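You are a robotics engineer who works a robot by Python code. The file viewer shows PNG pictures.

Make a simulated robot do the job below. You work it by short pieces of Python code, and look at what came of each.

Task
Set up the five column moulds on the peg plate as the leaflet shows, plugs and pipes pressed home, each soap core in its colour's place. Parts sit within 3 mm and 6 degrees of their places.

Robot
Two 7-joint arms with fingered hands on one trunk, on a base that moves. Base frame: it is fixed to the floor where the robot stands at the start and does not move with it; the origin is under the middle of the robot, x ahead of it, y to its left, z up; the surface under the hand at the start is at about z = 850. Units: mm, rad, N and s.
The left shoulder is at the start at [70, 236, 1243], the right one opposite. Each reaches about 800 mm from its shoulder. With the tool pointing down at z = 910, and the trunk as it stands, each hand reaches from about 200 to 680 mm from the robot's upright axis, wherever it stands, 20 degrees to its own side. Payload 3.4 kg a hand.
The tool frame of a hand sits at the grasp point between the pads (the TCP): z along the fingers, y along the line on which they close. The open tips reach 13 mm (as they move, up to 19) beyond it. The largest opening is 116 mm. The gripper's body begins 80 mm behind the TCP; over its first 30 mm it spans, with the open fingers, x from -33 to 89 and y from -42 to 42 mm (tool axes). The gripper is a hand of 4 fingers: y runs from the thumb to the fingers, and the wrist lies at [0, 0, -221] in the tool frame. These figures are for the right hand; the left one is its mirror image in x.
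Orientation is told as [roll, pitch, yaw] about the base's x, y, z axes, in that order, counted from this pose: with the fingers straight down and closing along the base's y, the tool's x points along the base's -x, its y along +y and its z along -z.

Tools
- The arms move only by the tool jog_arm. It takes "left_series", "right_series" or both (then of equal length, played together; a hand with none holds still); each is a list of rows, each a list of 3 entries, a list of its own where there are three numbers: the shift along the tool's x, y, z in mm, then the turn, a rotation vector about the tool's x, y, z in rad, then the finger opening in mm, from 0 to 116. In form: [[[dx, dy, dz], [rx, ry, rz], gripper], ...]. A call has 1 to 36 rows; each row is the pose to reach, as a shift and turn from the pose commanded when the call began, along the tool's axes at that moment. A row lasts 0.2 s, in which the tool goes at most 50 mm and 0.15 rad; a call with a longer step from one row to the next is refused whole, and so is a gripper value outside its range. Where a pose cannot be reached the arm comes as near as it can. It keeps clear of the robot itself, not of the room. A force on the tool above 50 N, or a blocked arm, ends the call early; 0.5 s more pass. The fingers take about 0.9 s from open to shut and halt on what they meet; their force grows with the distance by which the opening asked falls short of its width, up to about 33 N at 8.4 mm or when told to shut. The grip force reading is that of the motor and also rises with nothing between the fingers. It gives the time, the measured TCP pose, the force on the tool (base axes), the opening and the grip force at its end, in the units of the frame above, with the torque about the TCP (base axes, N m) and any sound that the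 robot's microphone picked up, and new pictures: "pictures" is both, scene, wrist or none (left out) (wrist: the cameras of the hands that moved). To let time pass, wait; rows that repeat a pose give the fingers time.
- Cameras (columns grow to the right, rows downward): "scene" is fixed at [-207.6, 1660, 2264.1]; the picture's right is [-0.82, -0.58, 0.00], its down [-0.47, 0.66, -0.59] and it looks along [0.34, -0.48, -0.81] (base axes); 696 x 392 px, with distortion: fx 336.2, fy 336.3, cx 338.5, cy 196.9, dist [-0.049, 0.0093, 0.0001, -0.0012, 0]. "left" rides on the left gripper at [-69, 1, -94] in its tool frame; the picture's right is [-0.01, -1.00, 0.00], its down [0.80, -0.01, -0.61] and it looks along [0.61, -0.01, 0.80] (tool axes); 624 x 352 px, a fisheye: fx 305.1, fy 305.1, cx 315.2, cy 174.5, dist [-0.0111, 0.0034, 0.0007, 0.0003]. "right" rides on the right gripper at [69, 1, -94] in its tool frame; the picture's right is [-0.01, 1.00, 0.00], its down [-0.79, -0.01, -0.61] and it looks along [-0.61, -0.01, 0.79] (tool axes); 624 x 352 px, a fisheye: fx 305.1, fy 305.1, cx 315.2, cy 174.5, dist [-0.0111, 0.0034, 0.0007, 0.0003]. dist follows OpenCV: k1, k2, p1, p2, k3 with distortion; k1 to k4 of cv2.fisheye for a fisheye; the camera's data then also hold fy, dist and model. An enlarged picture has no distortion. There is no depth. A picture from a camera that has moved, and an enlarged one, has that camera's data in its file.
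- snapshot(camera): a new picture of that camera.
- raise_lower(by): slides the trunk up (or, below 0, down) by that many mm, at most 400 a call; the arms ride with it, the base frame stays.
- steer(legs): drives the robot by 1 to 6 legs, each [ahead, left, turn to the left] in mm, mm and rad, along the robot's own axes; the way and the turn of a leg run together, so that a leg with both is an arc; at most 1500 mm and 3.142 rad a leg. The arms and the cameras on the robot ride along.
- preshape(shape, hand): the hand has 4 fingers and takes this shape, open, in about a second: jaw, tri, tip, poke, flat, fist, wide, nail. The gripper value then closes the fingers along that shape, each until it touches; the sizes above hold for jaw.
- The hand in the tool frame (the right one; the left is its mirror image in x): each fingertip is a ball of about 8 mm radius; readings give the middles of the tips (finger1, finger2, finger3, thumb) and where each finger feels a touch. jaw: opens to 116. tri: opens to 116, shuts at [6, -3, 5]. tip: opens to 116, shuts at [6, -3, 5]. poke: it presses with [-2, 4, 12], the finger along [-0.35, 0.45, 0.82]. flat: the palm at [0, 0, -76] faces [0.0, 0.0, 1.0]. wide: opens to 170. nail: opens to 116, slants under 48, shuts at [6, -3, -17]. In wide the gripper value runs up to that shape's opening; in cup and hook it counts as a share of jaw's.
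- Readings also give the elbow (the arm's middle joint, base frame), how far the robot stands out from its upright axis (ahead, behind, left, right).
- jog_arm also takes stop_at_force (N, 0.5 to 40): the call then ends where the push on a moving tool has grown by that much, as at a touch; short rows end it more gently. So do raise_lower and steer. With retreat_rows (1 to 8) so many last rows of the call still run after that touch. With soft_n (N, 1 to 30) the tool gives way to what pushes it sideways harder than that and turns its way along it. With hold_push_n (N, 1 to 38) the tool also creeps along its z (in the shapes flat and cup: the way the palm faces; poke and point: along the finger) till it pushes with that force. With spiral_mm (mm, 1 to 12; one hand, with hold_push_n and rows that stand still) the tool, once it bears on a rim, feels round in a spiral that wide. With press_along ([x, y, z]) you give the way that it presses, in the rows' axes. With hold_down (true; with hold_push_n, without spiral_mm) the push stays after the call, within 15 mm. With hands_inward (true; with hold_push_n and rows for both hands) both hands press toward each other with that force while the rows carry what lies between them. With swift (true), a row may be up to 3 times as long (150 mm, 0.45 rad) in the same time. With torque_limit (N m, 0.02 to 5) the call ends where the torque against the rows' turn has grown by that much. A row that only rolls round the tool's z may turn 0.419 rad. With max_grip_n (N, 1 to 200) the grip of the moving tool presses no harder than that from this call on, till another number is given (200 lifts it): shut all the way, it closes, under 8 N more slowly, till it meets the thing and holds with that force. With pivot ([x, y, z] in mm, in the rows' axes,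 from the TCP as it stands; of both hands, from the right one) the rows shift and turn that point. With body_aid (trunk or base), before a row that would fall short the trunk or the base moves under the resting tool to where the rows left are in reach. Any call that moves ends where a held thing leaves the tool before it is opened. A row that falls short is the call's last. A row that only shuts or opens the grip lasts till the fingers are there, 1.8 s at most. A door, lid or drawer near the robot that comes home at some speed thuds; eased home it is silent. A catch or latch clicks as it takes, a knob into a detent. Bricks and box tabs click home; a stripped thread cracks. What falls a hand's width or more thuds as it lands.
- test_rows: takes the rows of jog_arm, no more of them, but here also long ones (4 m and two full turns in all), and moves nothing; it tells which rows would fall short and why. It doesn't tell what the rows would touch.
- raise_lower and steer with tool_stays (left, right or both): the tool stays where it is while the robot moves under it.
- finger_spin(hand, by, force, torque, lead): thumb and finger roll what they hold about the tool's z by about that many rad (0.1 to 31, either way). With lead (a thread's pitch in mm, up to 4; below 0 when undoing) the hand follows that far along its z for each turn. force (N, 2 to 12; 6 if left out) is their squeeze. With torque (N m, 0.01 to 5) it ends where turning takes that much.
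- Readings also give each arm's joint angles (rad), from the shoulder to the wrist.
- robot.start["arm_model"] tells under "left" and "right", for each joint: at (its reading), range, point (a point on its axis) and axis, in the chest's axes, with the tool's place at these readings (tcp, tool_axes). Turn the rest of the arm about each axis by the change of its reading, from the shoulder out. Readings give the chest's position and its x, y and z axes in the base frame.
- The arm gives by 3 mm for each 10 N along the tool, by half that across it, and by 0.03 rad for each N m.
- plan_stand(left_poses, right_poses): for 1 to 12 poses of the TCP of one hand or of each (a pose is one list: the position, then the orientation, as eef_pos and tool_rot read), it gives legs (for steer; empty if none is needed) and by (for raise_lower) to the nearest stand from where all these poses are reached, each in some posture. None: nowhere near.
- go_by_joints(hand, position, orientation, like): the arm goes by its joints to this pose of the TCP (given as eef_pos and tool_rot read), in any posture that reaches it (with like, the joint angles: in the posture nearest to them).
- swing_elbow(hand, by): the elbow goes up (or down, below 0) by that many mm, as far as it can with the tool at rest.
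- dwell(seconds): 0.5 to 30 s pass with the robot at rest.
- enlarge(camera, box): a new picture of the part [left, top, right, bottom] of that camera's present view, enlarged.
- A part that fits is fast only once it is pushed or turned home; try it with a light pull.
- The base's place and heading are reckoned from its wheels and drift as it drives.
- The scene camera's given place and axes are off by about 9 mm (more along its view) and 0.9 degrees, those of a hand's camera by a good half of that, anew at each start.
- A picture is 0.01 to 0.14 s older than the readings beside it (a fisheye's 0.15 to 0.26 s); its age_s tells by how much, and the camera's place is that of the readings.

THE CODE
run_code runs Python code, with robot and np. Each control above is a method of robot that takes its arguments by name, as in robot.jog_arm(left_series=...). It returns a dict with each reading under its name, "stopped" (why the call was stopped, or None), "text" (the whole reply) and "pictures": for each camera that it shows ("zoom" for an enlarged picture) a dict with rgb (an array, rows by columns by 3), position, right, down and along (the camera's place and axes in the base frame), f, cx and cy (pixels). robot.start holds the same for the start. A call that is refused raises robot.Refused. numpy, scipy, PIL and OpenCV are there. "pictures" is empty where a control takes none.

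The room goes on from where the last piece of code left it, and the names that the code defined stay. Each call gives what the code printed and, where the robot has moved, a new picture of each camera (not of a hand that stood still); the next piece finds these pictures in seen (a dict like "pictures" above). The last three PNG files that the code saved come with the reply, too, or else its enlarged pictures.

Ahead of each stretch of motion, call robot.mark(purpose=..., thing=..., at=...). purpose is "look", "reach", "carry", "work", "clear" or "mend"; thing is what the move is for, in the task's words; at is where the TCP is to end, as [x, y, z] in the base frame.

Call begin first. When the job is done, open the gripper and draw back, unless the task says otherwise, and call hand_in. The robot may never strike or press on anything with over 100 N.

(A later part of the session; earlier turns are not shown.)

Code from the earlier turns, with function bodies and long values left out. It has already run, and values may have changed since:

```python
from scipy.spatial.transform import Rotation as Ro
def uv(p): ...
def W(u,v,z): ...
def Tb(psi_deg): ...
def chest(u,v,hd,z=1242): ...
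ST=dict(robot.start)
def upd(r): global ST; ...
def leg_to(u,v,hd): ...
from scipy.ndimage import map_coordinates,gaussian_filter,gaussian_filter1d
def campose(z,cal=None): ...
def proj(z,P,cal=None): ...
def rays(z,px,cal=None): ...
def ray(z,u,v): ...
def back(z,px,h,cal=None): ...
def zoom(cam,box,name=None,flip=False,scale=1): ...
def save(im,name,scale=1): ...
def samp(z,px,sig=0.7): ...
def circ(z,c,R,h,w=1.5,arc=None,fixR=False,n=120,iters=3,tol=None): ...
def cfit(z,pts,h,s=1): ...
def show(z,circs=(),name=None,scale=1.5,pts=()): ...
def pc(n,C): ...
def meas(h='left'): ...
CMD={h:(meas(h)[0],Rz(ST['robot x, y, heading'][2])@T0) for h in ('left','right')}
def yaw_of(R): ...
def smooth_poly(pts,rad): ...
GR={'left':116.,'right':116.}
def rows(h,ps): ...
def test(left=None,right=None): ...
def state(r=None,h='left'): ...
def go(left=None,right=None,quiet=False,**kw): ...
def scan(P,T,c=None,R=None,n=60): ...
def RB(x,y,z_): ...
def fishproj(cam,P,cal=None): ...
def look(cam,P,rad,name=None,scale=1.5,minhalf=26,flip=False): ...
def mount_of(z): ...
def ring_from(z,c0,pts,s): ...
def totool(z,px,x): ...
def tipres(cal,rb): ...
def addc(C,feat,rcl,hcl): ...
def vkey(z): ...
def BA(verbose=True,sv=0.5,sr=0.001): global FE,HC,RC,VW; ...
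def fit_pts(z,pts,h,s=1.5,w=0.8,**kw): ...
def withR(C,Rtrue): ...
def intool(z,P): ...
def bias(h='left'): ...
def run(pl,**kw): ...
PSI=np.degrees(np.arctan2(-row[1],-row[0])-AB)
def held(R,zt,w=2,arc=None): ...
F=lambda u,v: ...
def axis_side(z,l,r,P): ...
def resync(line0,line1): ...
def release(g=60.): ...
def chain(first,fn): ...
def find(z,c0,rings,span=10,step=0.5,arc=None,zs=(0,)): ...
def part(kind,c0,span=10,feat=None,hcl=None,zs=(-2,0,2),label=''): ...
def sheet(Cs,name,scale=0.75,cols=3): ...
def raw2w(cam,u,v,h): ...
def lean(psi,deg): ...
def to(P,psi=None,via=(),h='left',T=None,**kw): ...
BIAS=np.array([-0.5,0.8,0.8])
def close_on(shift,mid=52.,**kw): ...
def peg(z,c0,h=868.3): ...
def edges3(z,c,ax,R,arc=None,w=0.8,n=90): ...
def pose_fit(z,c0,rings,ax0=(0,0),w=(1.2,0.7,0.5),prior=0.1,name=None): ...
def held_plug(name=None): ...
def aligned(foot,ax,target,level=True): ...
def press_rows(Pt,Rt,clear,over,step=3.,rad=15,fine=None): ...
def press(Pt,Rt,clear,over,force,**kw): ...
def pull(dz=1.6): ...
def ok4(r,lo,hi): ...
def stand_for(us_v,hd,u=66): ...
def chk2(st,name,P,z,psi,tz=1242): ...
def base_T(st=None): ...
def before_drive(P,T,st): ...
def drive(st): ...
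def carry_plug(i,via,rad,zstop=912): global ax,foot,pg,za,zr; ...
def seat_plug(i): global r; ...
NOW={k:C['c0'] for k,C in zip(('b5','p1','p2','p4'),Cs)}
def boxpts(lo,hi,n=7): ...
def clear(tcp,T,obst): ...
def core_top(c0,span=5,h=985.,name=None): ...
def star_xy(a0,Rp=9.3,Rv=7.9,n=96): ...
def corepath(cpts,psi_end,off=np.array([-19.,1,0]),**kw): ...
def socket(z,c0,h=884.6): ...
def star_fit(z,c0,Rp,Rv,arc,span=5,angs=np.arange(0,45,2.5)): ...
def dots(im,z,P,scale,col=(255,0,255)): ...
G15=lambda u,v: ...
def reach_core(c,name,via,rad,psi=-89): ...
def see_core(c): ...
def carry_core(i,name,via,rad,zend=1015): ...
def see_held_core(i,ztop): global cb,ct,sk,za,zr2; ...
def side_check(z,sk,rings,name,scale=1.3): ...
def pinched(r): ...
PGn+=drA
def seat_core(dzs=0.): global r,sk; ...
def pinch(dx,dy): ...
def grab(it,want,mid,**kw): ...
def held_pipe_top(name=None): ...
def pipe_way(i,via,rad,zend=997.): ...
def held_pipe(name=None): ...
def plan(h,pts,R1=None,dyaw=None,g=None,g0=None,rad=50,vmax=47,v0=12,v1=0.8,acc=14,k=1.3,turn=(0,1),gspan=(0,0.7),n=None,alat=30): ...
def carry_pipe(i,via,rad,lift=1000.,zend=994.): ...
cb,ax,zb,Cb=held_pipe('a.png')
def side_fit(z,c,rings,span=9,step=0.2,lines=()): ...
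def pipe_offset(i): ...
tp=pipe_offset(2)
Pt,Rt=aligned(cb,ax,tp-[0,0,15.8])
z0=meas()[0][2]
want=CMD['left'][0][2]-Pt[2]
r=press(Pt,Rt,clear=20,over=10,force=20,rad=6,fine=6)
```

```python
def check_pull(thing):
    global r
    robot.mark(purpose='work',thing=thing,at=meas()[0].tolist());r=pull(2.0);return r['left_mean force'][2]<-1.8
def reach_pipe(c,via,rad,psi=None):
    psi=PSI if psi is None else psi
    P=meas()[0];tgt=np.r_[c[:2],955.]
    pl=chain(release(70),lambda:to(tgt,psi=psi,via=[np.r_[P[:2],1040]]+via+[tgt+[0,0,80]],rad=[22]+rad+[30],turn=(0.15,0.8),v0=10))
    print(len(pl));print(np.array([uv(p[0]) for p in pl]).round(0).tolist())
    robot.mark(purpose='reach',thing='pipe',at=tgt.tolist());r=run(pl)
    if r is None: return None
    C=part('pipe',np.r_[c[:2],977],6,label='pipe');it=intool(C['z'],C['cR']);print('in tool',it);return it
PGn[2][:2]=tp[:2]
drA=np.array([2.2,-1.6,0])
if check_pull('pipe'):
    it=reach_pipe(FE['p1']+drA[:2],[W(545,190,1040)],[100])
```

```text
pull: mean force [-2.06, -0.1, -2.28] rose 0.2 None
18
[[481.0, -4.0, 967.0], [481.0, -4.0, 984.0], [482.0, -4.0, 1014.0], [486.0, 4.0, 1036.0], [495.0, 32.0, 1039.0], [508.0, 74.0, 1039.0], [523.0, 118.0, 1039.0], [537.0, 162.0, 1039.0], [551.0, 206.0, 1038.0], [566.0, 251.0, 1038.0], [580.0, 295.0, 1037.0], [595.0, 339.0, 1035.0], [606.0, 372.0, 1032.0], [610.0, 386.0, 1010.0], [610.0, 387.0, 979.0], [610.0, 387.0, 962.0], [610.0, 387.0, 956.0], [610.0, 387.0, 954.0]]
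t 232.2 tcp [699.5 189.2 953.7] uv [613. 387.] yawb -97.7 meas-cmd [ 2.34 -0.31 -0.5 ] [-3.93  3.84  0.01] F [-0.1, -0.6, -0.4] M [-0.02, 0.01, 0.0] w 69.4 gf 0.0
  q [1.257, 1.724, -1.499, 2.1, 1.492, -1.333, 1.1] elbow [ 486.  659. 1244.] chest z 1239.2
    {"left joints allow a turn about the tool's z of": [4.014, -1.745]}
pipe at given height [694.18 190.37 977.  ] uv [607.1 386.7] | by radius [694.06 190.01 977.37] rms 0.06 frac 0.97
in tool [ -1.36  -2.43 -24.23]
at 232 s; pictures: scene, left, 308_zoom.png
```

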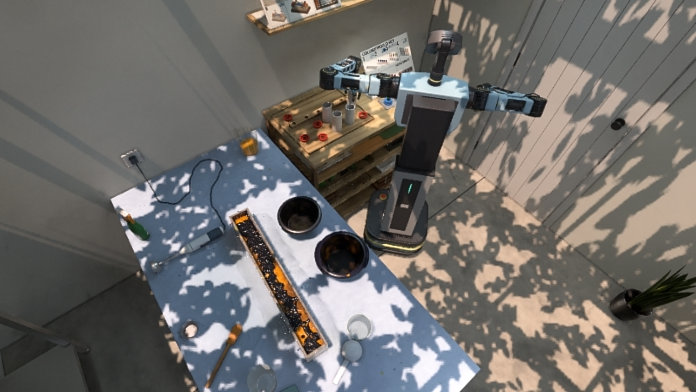

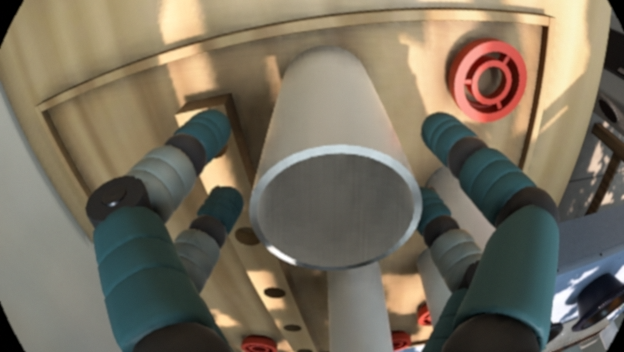

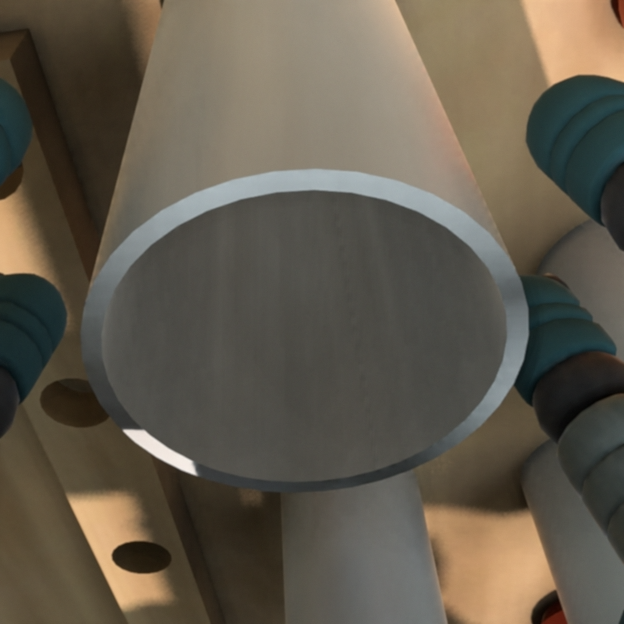

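```python
def grip_pipe(it):
    r=close_on([it[0]+0.4,it[1]-0.3,0],mid=64.);return ok4(r,33,44)
if grip_pipe(it):
    r=carry_pipe(1,[W(560,270,1132)],[70],lift=1030.)
    cb,ax,zb,Cb=held_pipe();tp=pipe_offset(1)
```

```text
t 233.8 tcp [695.7 189.3 951.7] uv [609. 386.] yawb -97.7 meas-cmd [ 1.42 -0.48 -2.5 ] [-3.93  3.84  0.01] F [0.1, 0.3, 0.6] M [-0.01, 0.01, 0.01] w 39.2 gf 33.4
  q [1.255, 1.728, -1.501, 2.11, 1.489, -1.332, 1.108] elbow [ 486.  659. 1244.] chest z 1239.1
    {'left_touch': [[-15.5, 21.1, 4.4], [16.3, 23.7, 4.6], [16.2, -22.8, 3.5], [-16.2, -20.8, 2.9]], "left joints allow a turn about the tool's z of": [4.014, -1.745]}
19
[[607.0, 386.0, 967.0], [607.0, 386.0, 991.0], [606.0, 383.0, 1023.0], [599.0, 364.0, 1049.0], [586.0, 334.0, 1075.0], [574.0, 301.0, 1101.0], [560.0, 264.0, 1121.0], [545.0, 224.0, 1130.0], [530.0, 183.0, 1131.0], [516.0, 142.0, 1131.0], [505.0, 110.0, 1131.0], [498.0, 89.0, 1127.0], [495.0, 83.0, 1108.0], [495.0, 83.0, 1076.0], [495.0, 83.0, 1040.0], [495.0, 83.0, 1015.0], [495.0, 83.0, 1000.0], [495.0, 83.0, 995.0], [495.0, 83.0, 993.0]]
t 239.2 tcp [498.7 -66.4 992.4] uv [496.  84.] yawb -97.7 meas-cmd [ 0.99  0.53 -0.8 ] [-3.93  3.84  0.01] F [0.9, 0.2, -0.9] M [0.02, -0.04, 0.01] w 38.2 gf 32.8
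  q [1.473, 0.653, -1.513, 1.653, 1.489, -1.567, 1.712] elbow [ 548.  386. 1219.] chest z 1236.9
    {'left_touch': [[-16.5, 21.4, 3.7], [16.4, 23.7, 3.8], [15.6, -21.6, 3.3], [-17.5, -20.7, 3.8]], "left joints allow a turn about the tool's z of": [4.712, -1.222]}
centre [ 499.66  -66.43 1018.28] tilt deg [0.76 0.68] inliers 0.95
  pipe top [  0.14   0.56 -25.78] foot [-0.86 -0.62 93.92] frac 0.98 tilt [0.74 0.54]
flange foot (array([497.09, -65.68, 861.05]), 'R 28.05 rms 0.03 frac 1.00')
left alone [ -1.03   1.89 -13.98] side view adds -0.1 across, -0.1 in height -> offset [-1.06  1.79]
at 239 s; pictures: scene, left, a.png, b.png
```

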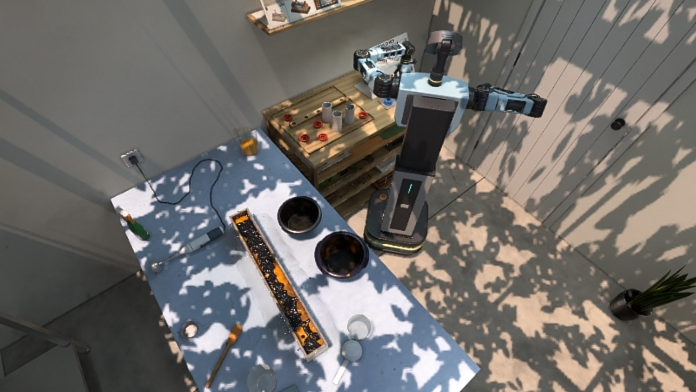

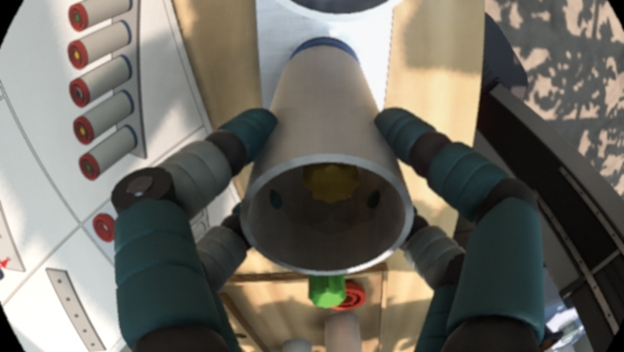

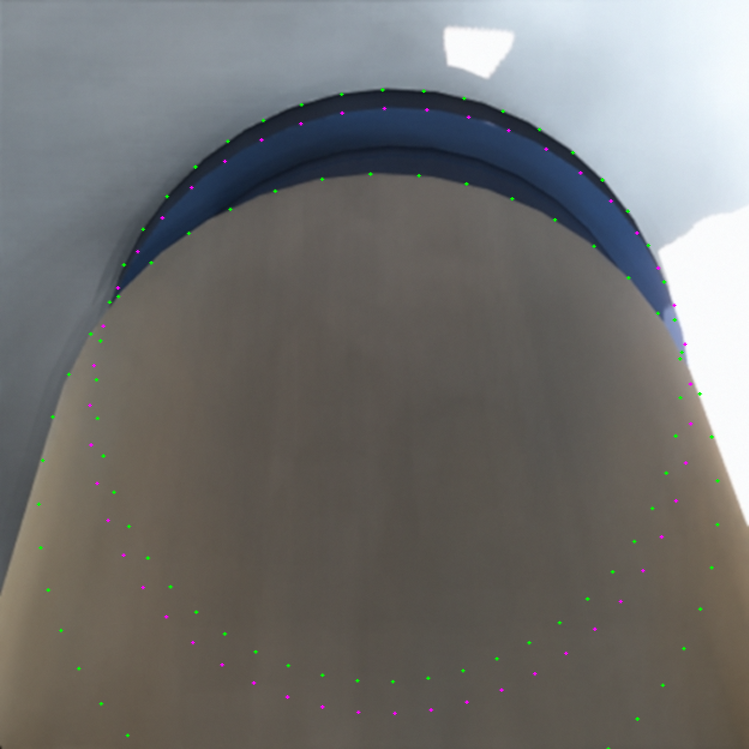

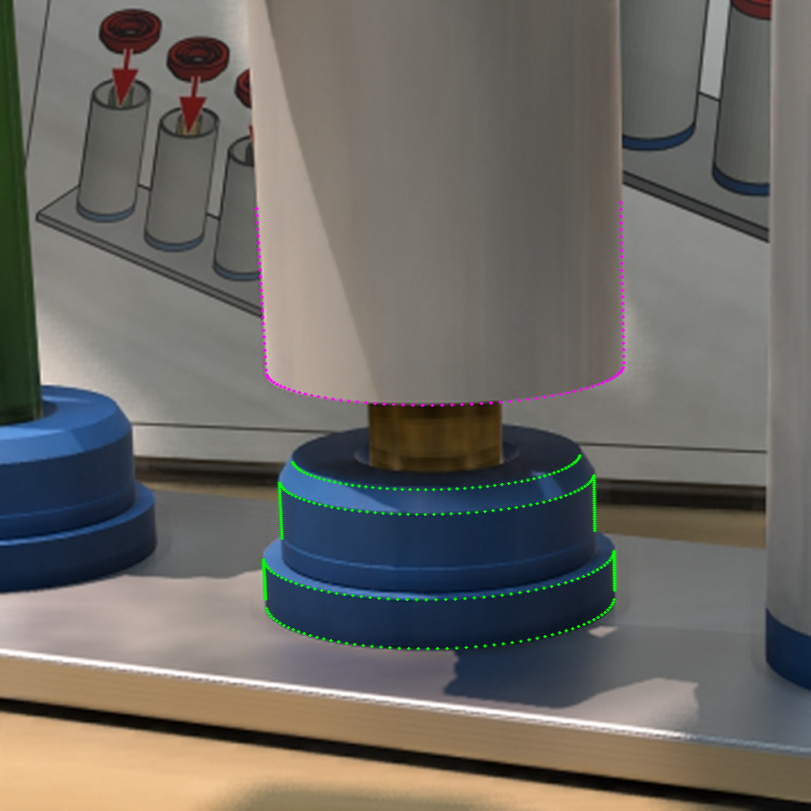

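```python
def seat_pipe(i):
    global r
    Pt,Rt=aligned(cb,ax,tp-[0,0,15.8]);z0=meas()[0][2];want=CMD['left'][0][2]-Pt[2]
    r=press(Pt,Rt,clear=20,over=10,force=20,rad=6,fine=6);print('went',z0-meas()[0][2],'of',want);PGn[i][:2]=tp[:2]
    look('right',[np.r_[PGn[i][:2],865],np.r_[PGn[i][:2],895]],40,'a.png',flip=True,scale=1.2)
    return bool(r.get('heard')) and check_pull('pipe')
if seat_pipe(1):
    it=reach_pipe(FE['p4']+drA[:2]*0.7,[W(590,330,1040)],[120])
```

```text
t 242.1 tcp [496.8 -65.4 961.8] uv [494.  84.] yawb -97.7 meas-cmd [1.37 0.65 6.29] [-5.9  4.4 -1. ] F [0.0, -0.7, 17.7] M [0.05, 0.08, 0.0] w 38.3 gf 32.9
  q [1.421, 0.634, -1.539, 1.63, 1.44, -1.525, 1.712] elbow [ 549.  385. 1202.] chest z 1236.8
    {'left_touch': [[-15.2, 21.7, 3.7], [15.9, 22.6, 4.6], [16.0, -23.5, 3.6], [-16.4, -20.6, 2.7]], "left joints allow a turn about the tool's z of": [4.712, -1.222], 'heard': 'snap'}
  seat expected 964.3081031036011 got 961.8 heard snap
went 30.600000000000023 of 29.69189689639893
pull: mean force [-0.09, 0.16, 2.58] rose 0.5 None
at 243 s; pictures: scene, left, a.png
```

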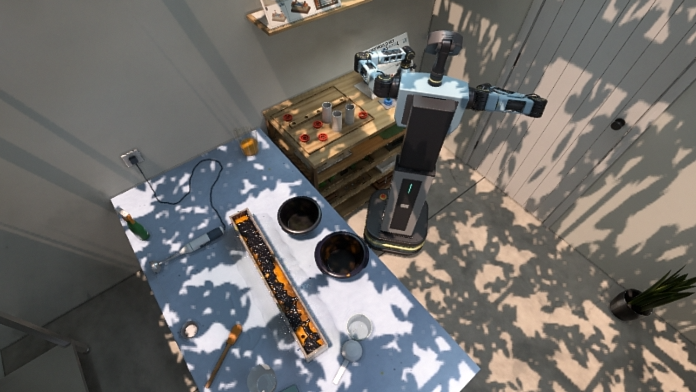

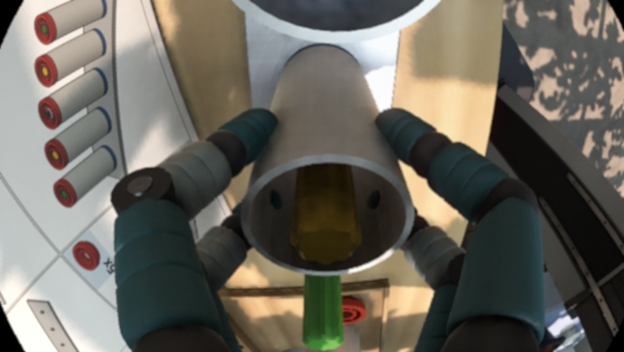

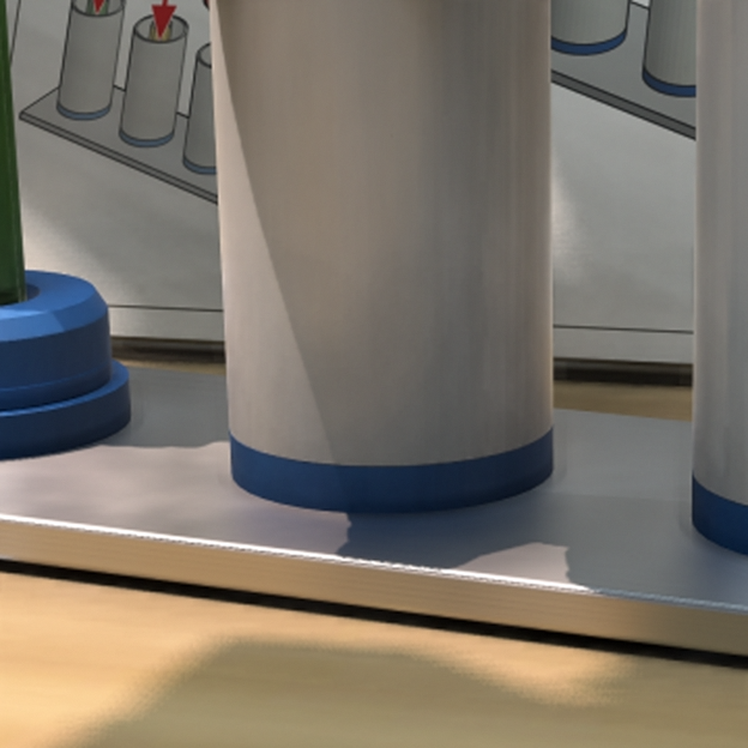

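```python
def pull(dz=1.6):
    Pc,Rc=CMD['left'];Fx=np.array(ST['left_wrist_force']);up=Pc+[0.12*Fx[0],0.12*Fx[1],dz+0.46*max(0,Fx[2]-1.3)];z0=meas()[0][2]
    r=go([(up,Rc,GR['left'])]*3,quiet=True);print('pull: mean force',r.get('left_mean force'),'rose',round(meas()[0][2]-z0,1),r.get('heard'));return r
if check_pull('pipe'):
    it=reach_pipe(FE['p4']+drA[:2]*0.7,[W(590,330,1040)],[120])
```

```text
pull: mean force [-1.04, -0.66, -3.58] rose 0.8 None
21
[[493.0, 83.0, 965.0], [494.0, 83.0, 981.0], [495.0, 83.0, 1009.0], [498.0, 89.0, 1034.0], [507.0, 113.0, 1039.0], [522.0, 150.0, 1039.0], [538.0, 192.0, 1039.0], [554.0, 234.0, 1039.0], [568.0, 277.0, 1039.0], [579.0, 321.0, 1039.0], [587.0, 365.0, 1038.0], [593.0, 410.0, 1038.0], [595.0, 455.0, 1037.0], [597.0, 500.0, 1036.0], [599.0, 544.0, 1035.0], [600.0, 575.0, 1030.0], [600.0, 587.0, 1006.0], [600.0, 587.0, 977.0], [600.0, 587.0, 961.0], [600.0, 587.0, 956.0], [600.0, 587.0, 954.0]]
t 250.9 tcp [748.  383.3 952. ] uv [602. 587.] yawb -97.3 meas-cmd [ 1.22 -0.19 -2.2 ] [1.02 2.66 7.02] F [-0.8, -0.5, -0.1] M [0.03, -0.03, 0.02] w 69.0 gf 0.0
  q [1.499, 2.309, -1.768, 2.08, 1.492, -1.33, 0.497] elbow [ 347.  735. 1246.] chest z 1242.1
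    {"left joints allow a turn about the tool's z of": [3.491, -2.443]}
pipe at given height [747.07 384.14 977.  ] uv [600.5 587.4] | by radius [747.22 384.54 976.58] rms 0.07 frac 0.95
in tool [ -0.48  -0.46 -25.16]
at 251 s; pictures: scene, left, 326_zoom.png
```

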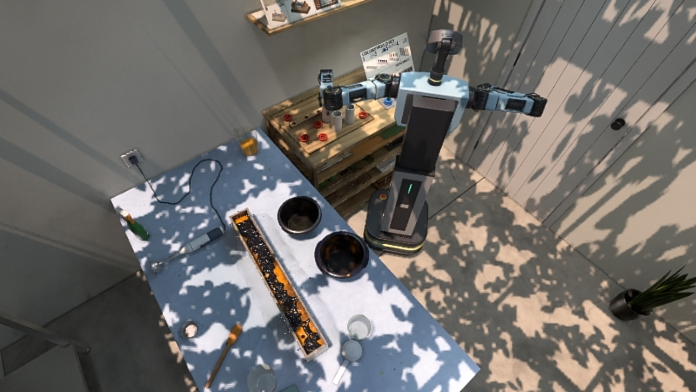

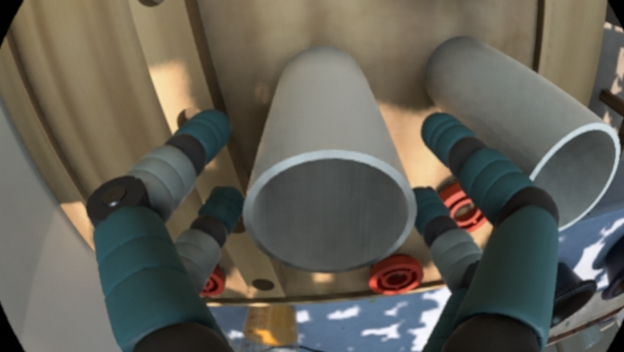

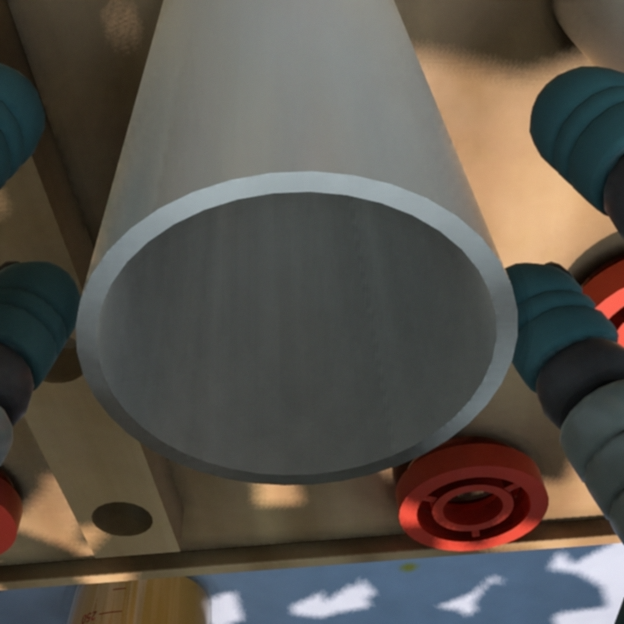

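```python
if grip_pipe(it):
    r=carry_pipe(0,[W(612,440,1050),W(565,280,1132)],[70,60],lift=1000.)
    cb,ax,zb,Cb=held_pipe();tp=pipe_offset(0)
```

```text
t 252.8 tcp [745.6 382.6 950.5] uv [600. 586.] yawb -97.3 meas-cmd [-0.46 -1.13 -3.7 ] [1.02 2.66 7.02] F [0.5, -0.7, 0.7] M [0.01, -0.03, 0.02] w 39.7 gf 23.1
  q [1.497, 2.313, -1.77, 2.086, 1.491, -1.328, 0.499] elbow [ 342.  736. 1247.] chest z 1242.1
    {'left_touch': [[-16.2, 22.5, 3.9], [16.1, 23.0, 4.3], [15.7, -22.3, 3.9], [-16.5, -21.8, 2.8]], "left joints allow a turn about the tool's z of": [3.491, -2.443]}
20
[[600.0, 587.0, 968.0], [600.0, 583.0, 992.0], [602.0, 561.0, 1008.0], [605.0, 524.0, 1020.0], [608.0, 481.0, 1035.0], [607.0, 439.0, 1052.0], [600.0, 398.0, 1071.0], [589.0, 358.0, 1091.0], [577.0, 319.0, 1111.0], [562.0, 278.0, 1125.0], [543.0, 237.0, 1131.0], [525.0, 202.0, 1131.0], [512.0, 178.0, 1130.0], [507.0, 167.0, 1114.0], [507.0, 167.0, 1084.0], [507.0, 167.0, 1045.0], [507.0, 167.0, 1017.0], [507.0, 167.0, 1001.0], [507.0, 167.0, 995.0], [507.0, 167.0, 993.0]]
t 258.4 tcp [535.6   9.6 993.2] uv [509. 167.] yawb -97.3 meas-cmd [ 2.29 -0.56  0.  ] [2.83 1.82 7.02] F [-0.4, -0.3, -0.4] M [0.02, 0.02, 0.02] w 38.6 gf 32.1
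  q [1.415, 0.955, -1.466, 1.957, 1.48, -1.581, 1.717] elbow [ 564.  470. 1214.] chest z 1238.6
    {'left_touch': [[-15.8, 22.0, 3.7], [15.4, 23.2, 2.7], [15.8, -22.7, 3.9], [-17.1, -21.4, 3.4]], "left joints allow a turn about the tool's z of": [4.712, -1.222]}
centre [ 536.23    9.37 1018.99] tilt deg [0.85 0.64] inliers 0.97
  pipe top [  0.17   0.47 -26.21] foot [-1.47 -0.37 93.49] frac 0.98 tilt [0.73 0.47]
flange foot (array([533.16,  10.45, 861.05]), 'R 28.05 rms 0.03 frac 1.00')
left alone [ -1.55   2.06 -14.69] side view adds -0.5 across, 0.31 in height -> offset [-1.77  1.51]
at 258 s; pictures: scene, left, a.png, b.png
```

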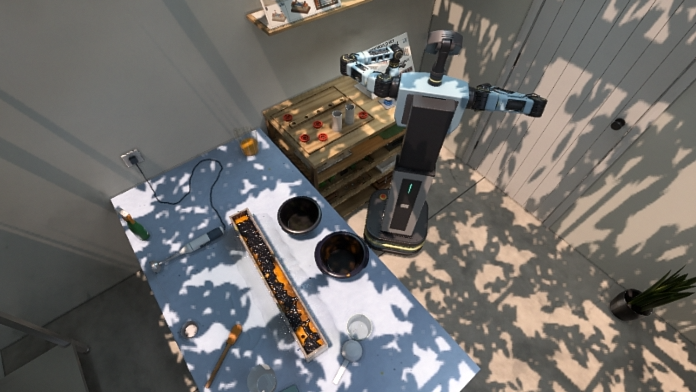

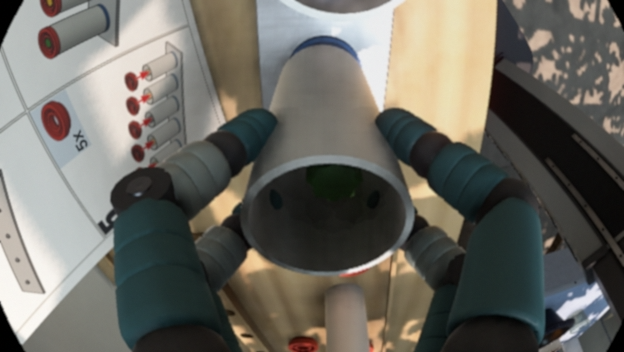

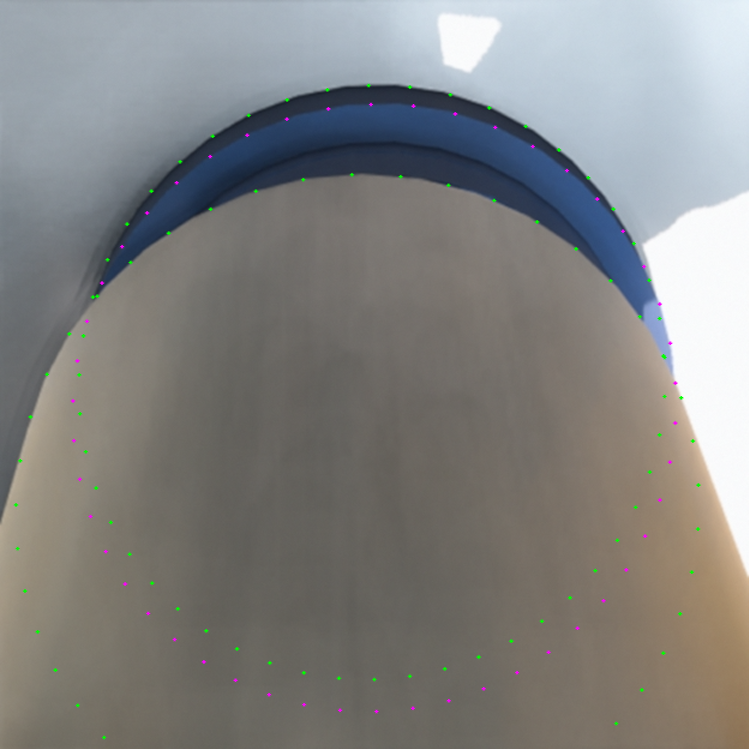

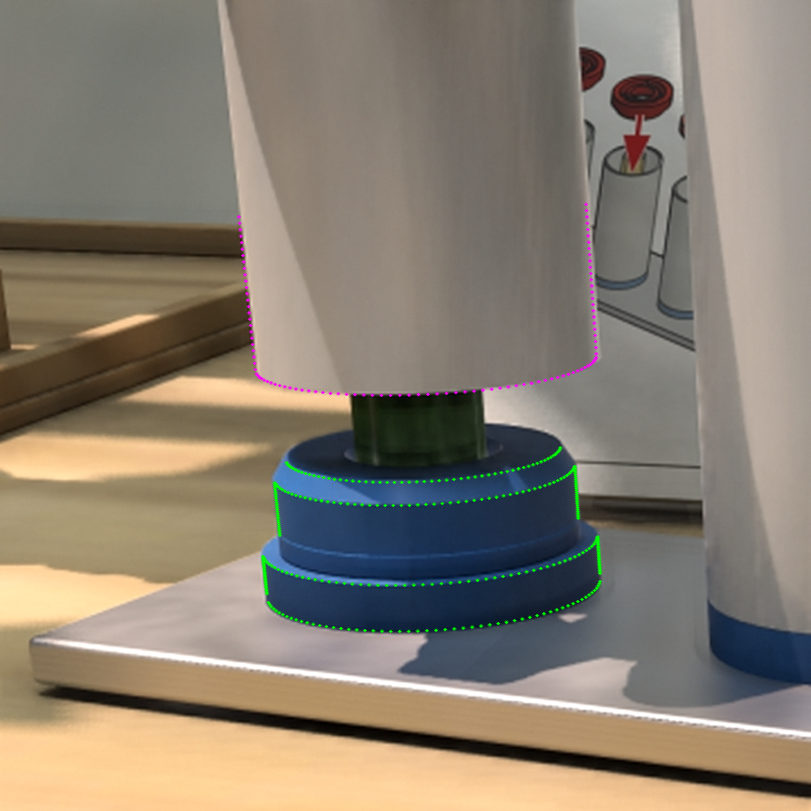

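```python
if seat_pipe(0):
    PGA=PGn.copy()
    B2=(66,153.5,-32)
    P=meas()[0];T=Tb(PSI);ab=np.r_[NOW['p2'][:2],1015]
    Pp,Tp=before_drive(ab,T,B2);print(uv(Pp))
    pl=chain(release(70),lambda:to(Pp,T=Tp,via=[np.r_[P[:2],1040],W(610,390,1035)],rad=[22,120],turn=(0.15,1),v1=6,v0=10))
    print(len(pl));print(np.array([uv(p[0]) for p in pl]).round(0).tolist())
    robot.mark(purpose='reach',thing='pipe',at=np.r_[ab[:2],955].tolist())
    r=run(pl)
    zr=look('right',[np.r_[PGn[0][:2],870],np.r_[PGn[3][:2],1010]],40,'b.png',flip=True,scale=1.5)
    if r is not None:
        r=drive(B2);CMD['left']=(meas()[0]-BIAS,CMD['left'][1])
        C=part('pipe',np.r_[ab[:2],977],9,label='p2');it=intool(C['z'],C['cR']);print('in tool',it,'before',NOW['p2'])
```

```text
t 261.5 tcp [531.6  11.  962. ] uv [505. 167.] yawb -97.2 meas-cmd [1.26 0.1  7.61] [1.25 4.87 8.04] F [2.2, 3.6, 4.3] M [0.06, -0.06, -0.02] w 38.8 gf 33.1
  q [1.358, 0.934, -1.496, 1.941, 1.415, -1.538, 1.726] elbow [ 561.  465. 1200.] chest z 1238.7
  STOP stopped in row 11 (left hand): the force on the tool changed by as much as was asked; the commanded pose now lies on the row's line, as far along as the tool got {'left_touch': [[-16.3, 21.9, 4.2], [15.6, 23.5, 3.8], [15.5, -23.0, 4.7], [-17.5, -21.0, 2.6]], "left joints allow a turn about the tool's z of": [4.712, -1.222], 'heard': 'snap', 'stopped in row 11 (left hand)': "the force on the tool changed by as much as was asked; the commanded pose now lies on the row's line, as far along as the tool got"}
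  seat expected 963.1931517214716 got 962.0 heard snap
went 31.200000000000045 of 30.806848278528378
pull: mean force [0.24, 2.24, -4.56] rose 0.3 None
[ 582.63  552.57 1015.  ]
15
[[504.0, 167.0, 965.0], [504.0, 167.0, 980.0], [505.0, 167.0, 1009.0], [508.0, 172.0, 1033.0], [518.0, 194.0, 1039.0], [535.0, 228.0, 1038.0], [554.0, 269.0, 1037.0], [572.0, 309.0, 1036.0], [585.0, 352.0, 1034.0], [593.0, 395.0, 1031.0], [596.0, 440.0, 1027.0], [594.0, 484.0, 1022.0], [589.0, 519.0, 1018.0], [585.0, 541.0, 1015.0], [583.0, 552.0, 1014.0]]
t 267.9 tcp [ 719.4  356.2 1015.4] uv [582. 553.] yawb -113.9 meas-cmd [-0.81  0.9   1.2 ] [-0.53  6.22  7.05] F [0.3, 0.9, 0.4] M [0.01, 0.01, -0.02] w 69.3 gf 0.2
  q [1.422, 2.34, -1.515, 2.227, 1.628, -1.468, 0.316] elbow [ 339.  734. 1266.] chest z 1240.0
    {"left joints allow a turn about the tool's z of": [3.316, -2.618]}
base [ 69.42 150.06   0.  ] -31.48662586961992
t 270.0 tcp [ 627.1  314.  1014.4] uv [507. 485.] yawb -96.9 meas-cmd [-3.88  2.39  0.2 ] [0.31 6.79 4.05] F [0.7, 0.3, 0.6] M [-0.02, 0.02, -0.01] w 69.3 gf 0.2
  q [1.421, 2.339, -1.513, 2.227, 1.628, -1.468, 0.319] elbow [ 220.  590. 1268.] chest z 1238.8
p2 at given height [626.89 312.28 977.  ] uv [506.9 483.3] | by radius [626.86 312.21 977.13] rms 0.04 frac 0.97
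in tool [-0.52  1.17 37.19] before [629.66 311.96 977.  ]
at 270 s; pictures: scene, right, left, a.png, b.png
```

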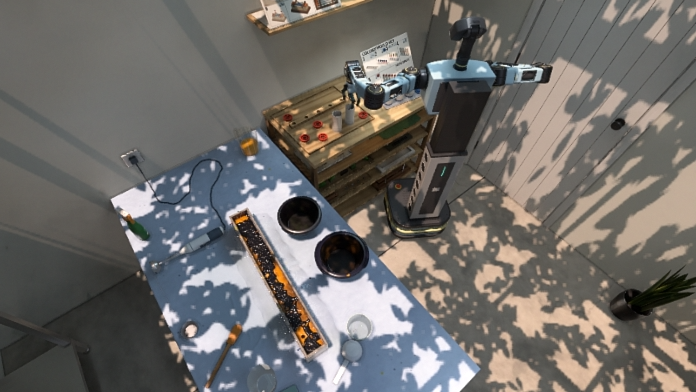

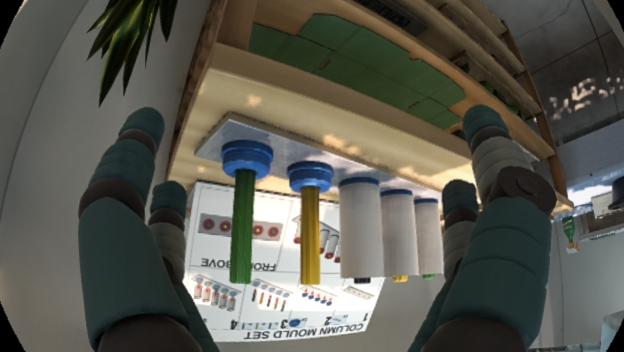

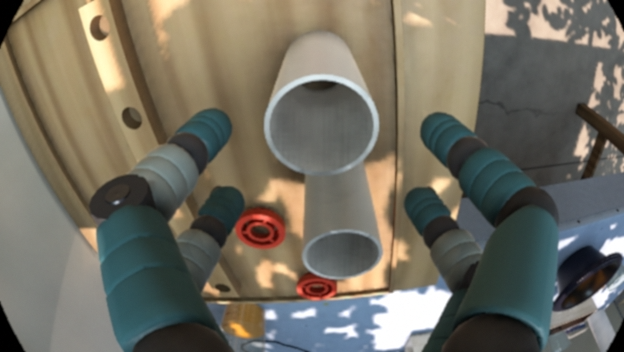

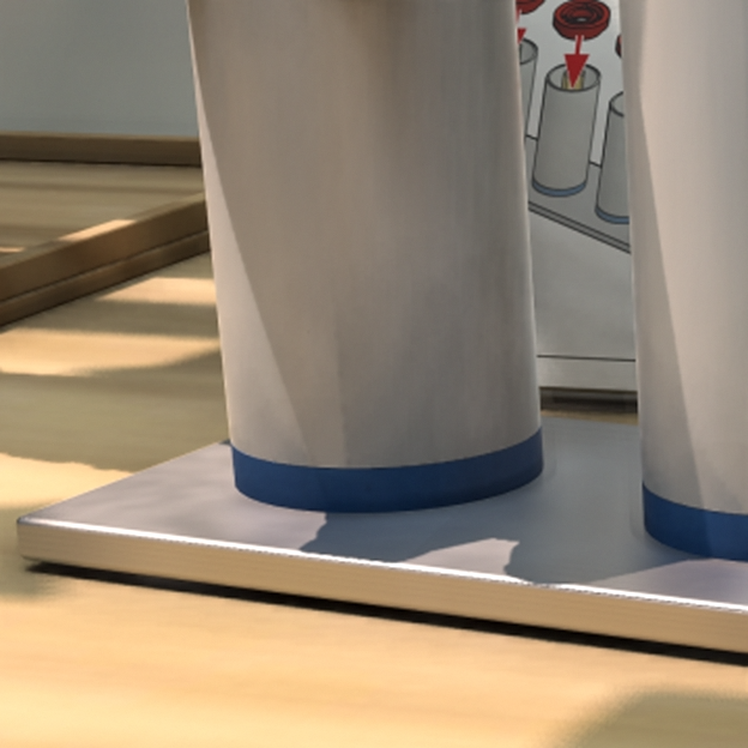

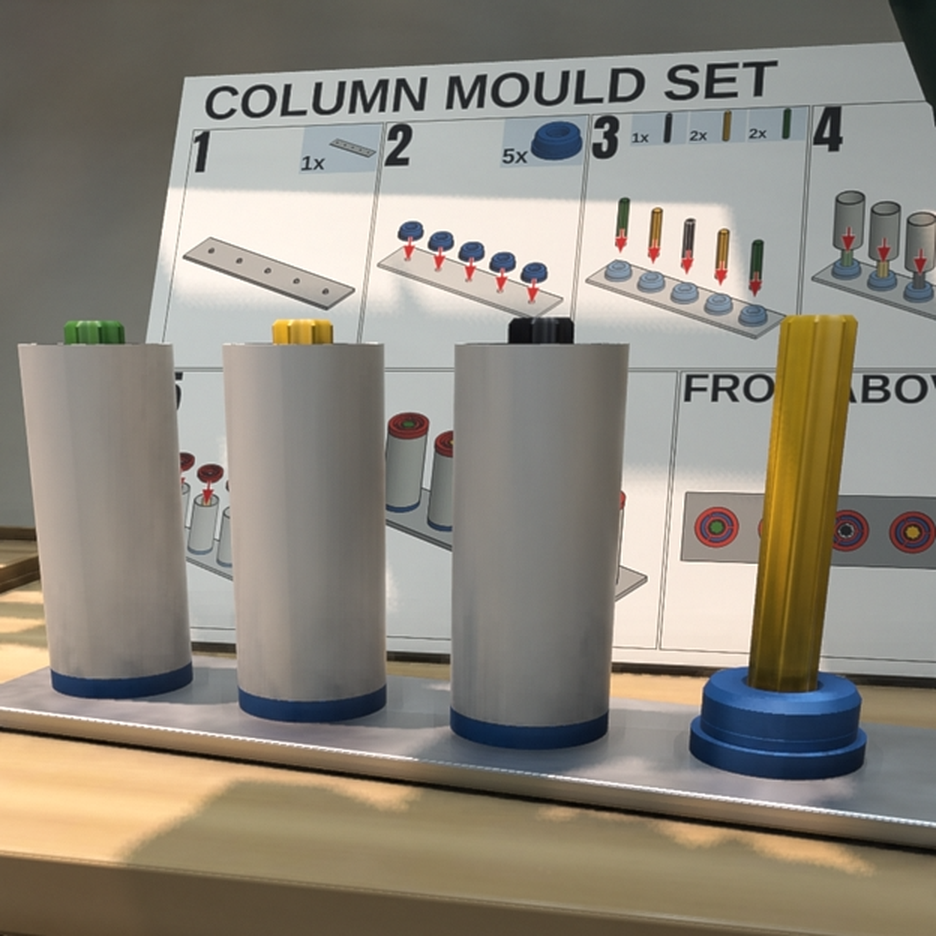

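```python
Cq=[part('pipe',raw2w('left',342,253,977),5,label='p3'),part('cap',raw2w('left',260,229,874),5,label='r4'),part('cap',raw2w('left',318,286,874),6,label='r2')]
NOW['p3']=Cq[0]['c0'];print('first stand r4',FE['r4'],'r2',FE['r2'])
PGn=np.array([[532.7,10.5,868.3],[496.7,-67,868.3],[462.3,-142.6,868.3],[427.3,-220.7,868.3],[391.5,-298.8,868.3]])+[-2,0,0]
ims=[]
for i in (3,4):
    pl_=np.r_[PGn[i][:2],884.6];zr=look('right',[np.r_[pl_[:2],862],np.r_[pl_[:2],890]],40)
    s1,P1_,e1,e2=side_fit(zr,pl_,[(22.8,0,'near'),(24.95,-3.3,'near'),(28.05,-15.8,'near'),(28.05,-23.55,'near')],span=10,lines=[(24.95,-13,-4,np.array([0,0,1.])),(28.05,-23,-16.5,np.array([0,0,1.]))])
    print(i,'across',s1@e1,'up',s1@e2,e1);ims.append(dots(show(zr,[],None,1),zr,P1_,1,(0,255,0))[::-1,::-1])
save(np.hstack(ims),'a.png');sheet(Cq,'b.png',scale=0.7)
```

```text
p3 at given height [651.9  408.89 977.  ] uv [502.3 583. ] | by radius [651.7  408.24 977.54] rms 0.06 frac 0.98
r4 at given height [762.39 457.51 874.  ] uv [593.5 662.1] | by radius [761.98 456.98 874.59] rms 0.06 frac 0.93
r2 at given height [751.48 596.22 874.  ] uv [542.2 791.4] | by radius [750.35 593.51 875.8 ] rms 0.10 frac 0.97
first stand r4 [761.62 458.52] r2 [670.35 527.52]
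3 across 3.199999999999953 up -3.400000000000023 [ 0.25 -0.97  0.  ]
4 across 3.3999999999999533 up -3.0000000000000258 [ 0.03 -1.    0.  ]
at 270 s; pictures: a.png, b.png
```

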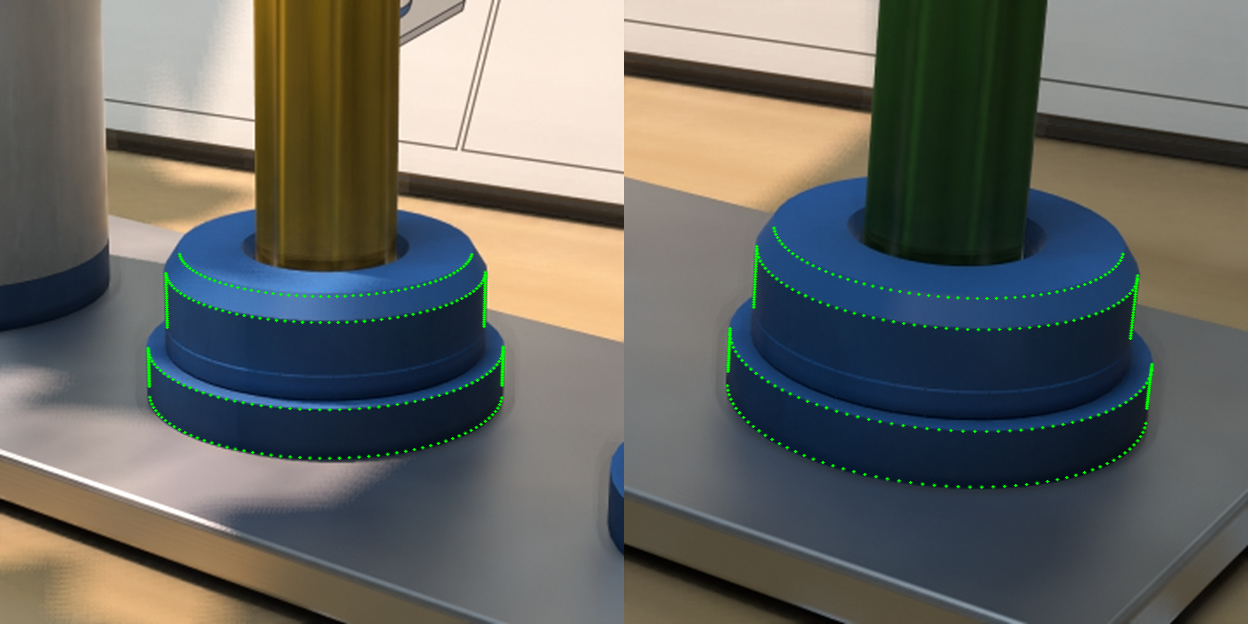

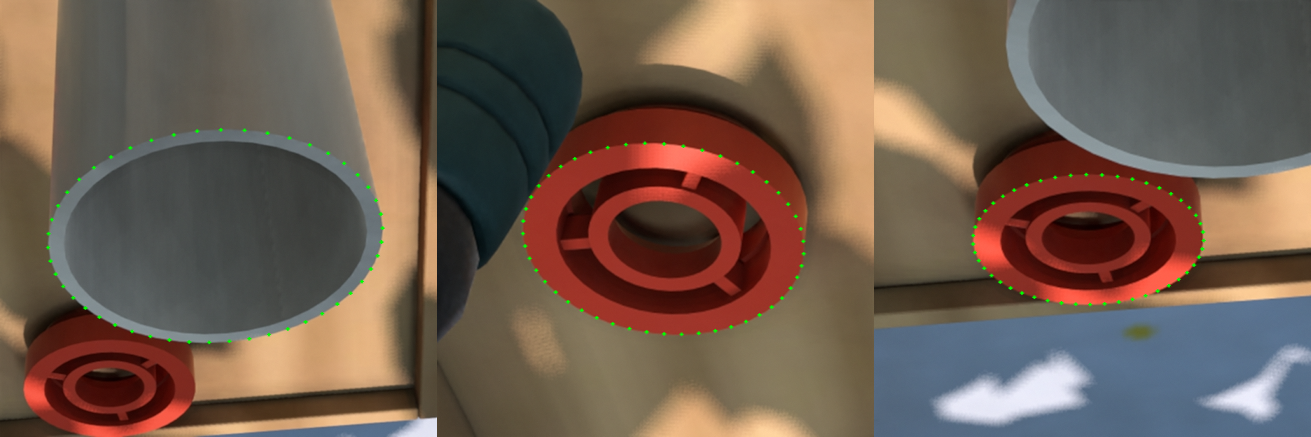

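```python
P=meas()[0]
robot.mark(purpose='reach',thing='pipe',at=[float(P[0]),float(P[1]),955.])
r=grab(it,[-0.5,0.3,-22],60)
print(ok4(r,33,44), meas()[0], uv(meas()[0]))
```

```text
t 273.0 tcp [627.8 314.1 954.5] uv [507. 485.] yawb -96.9 meas-cmd [-0.62  1.39  0.09] [0.31 6.79 4.05] F [-0.1, 0.0, 0.4] M [-0.01, 0.0, -0.02] w 37.8 gf 32.5
  q [1.379, 2.288, -1.695, 2.199, 1.52, -1.279, 0.34] elbow [ 232.  591. 1264.] chest z 1238.4
    {'left_touch': [[-15.2, 23.2, 4.0], [15.7, 23.5, 4.1], [16.8, -23.8, 4.3], [-16.8, -19.9, 3.0]], "left joints allow a turn about the tool's z of": [3.316, -2.618]}
True [627.8 314.1 954.5] [507.2  485.32 954.5 ]
at 273 s; pictures: scene, left
```

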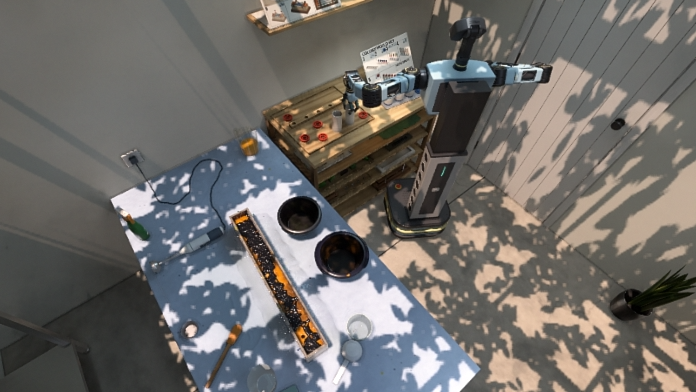

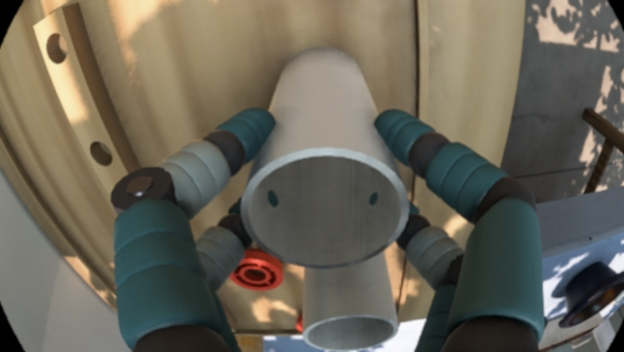

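```python
print([uv(p).round(0) for p in PGn])
i=3
r=carry_pipe(i,[W(560,270,1132)],[70],lift=1030.)
if r is not None:
    cb,ax,zb,Cb=held_pipe(); tp=pipe_offset(i); print(tp)
```

```text
[array([504., 167., 868.]), array([492.,  82., 868.]), array([482.,  -0., 868.]), array([471., -85., 868.]), array([ 460., -171.,  868.])]
24
[[508.0, 484.0, 968.0], [508.0, 484.0, 994.0], [509.0, 480.0, 1024.0], [515.0, 457.0, 1042.0], [524.0, 421.0, 1059.0], [533.0, 381.0, 1078.0], [543.0, 341.0, 1097.0], [551.0, 300.0, 1115.0], [552.0, 256.0, 1126.0], [546.0, 211.0, 1131.0], [535.0, 167.0, 1131.0], [524.0, 122.0, 1131.0], [513.0, 78.0, 1131.0], [502.0, 34.0, 1131.0], [491.0, -10.0, 1131.0], [482.0, -48.0, 1131.0], [475.0, -75.0, 1130.0], [472.0, -86.0, 1114.0], [472.0, -86.0, 1083.0], [472.0, -86.0, 1045.0], [472.0, -86.0, 1017.0], [472.0, -86.0, 1001.0], [472.0, -86.0, 995.0], [472.0, -86.0, 993.0]]
t 278.7 tcp [ 426.1 -222.   995.4] uv [473. -86.] yawb -97.3 meas-cmd [ 0.3 -0.5  2.2] [0.94 4.89 6.01] F [-0.3, 0.1, -0.9] M [-0.01, 0.03, 0.02] w 37.5 gf 32.5
  q [1.508, 0.295, -1.559, 1.524, 1.51, -1.559, 1.651] elbow [ 506.  221. 1223.] chest z 1238.8
    {'left_touch': [[-15.5, 22.5, 4.1], [15.7, 23.7, 4.1], [15.2, -22.1, 3.7], [-17.7, -20.6, 2.6]], "left joints allow a turn about the tool's z of": [4.538, -1.396]}
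centre [ 426.79 -221.07 1018.82] tilt deg [0.9  0.56] inliers 0.96
  pipe top [  0.69   1.18 -22.55] foot [-0.81 -0.06 97.15] frac 0.95 tilt [0.86 0.43]
flange foot (array([ 424.4 , -219.31,  861.05]), 'R 28.05 rms 0.03 frac 1.00')
left alone [ -0.59   2.66 -14.52] side view adds -0.1 across, -0.1 in height -> offset [-0.58  2.56]
[ 424.42 -219.41  884.7 ]
at 279 s; pictures: scene, left, a.png, b.png
```

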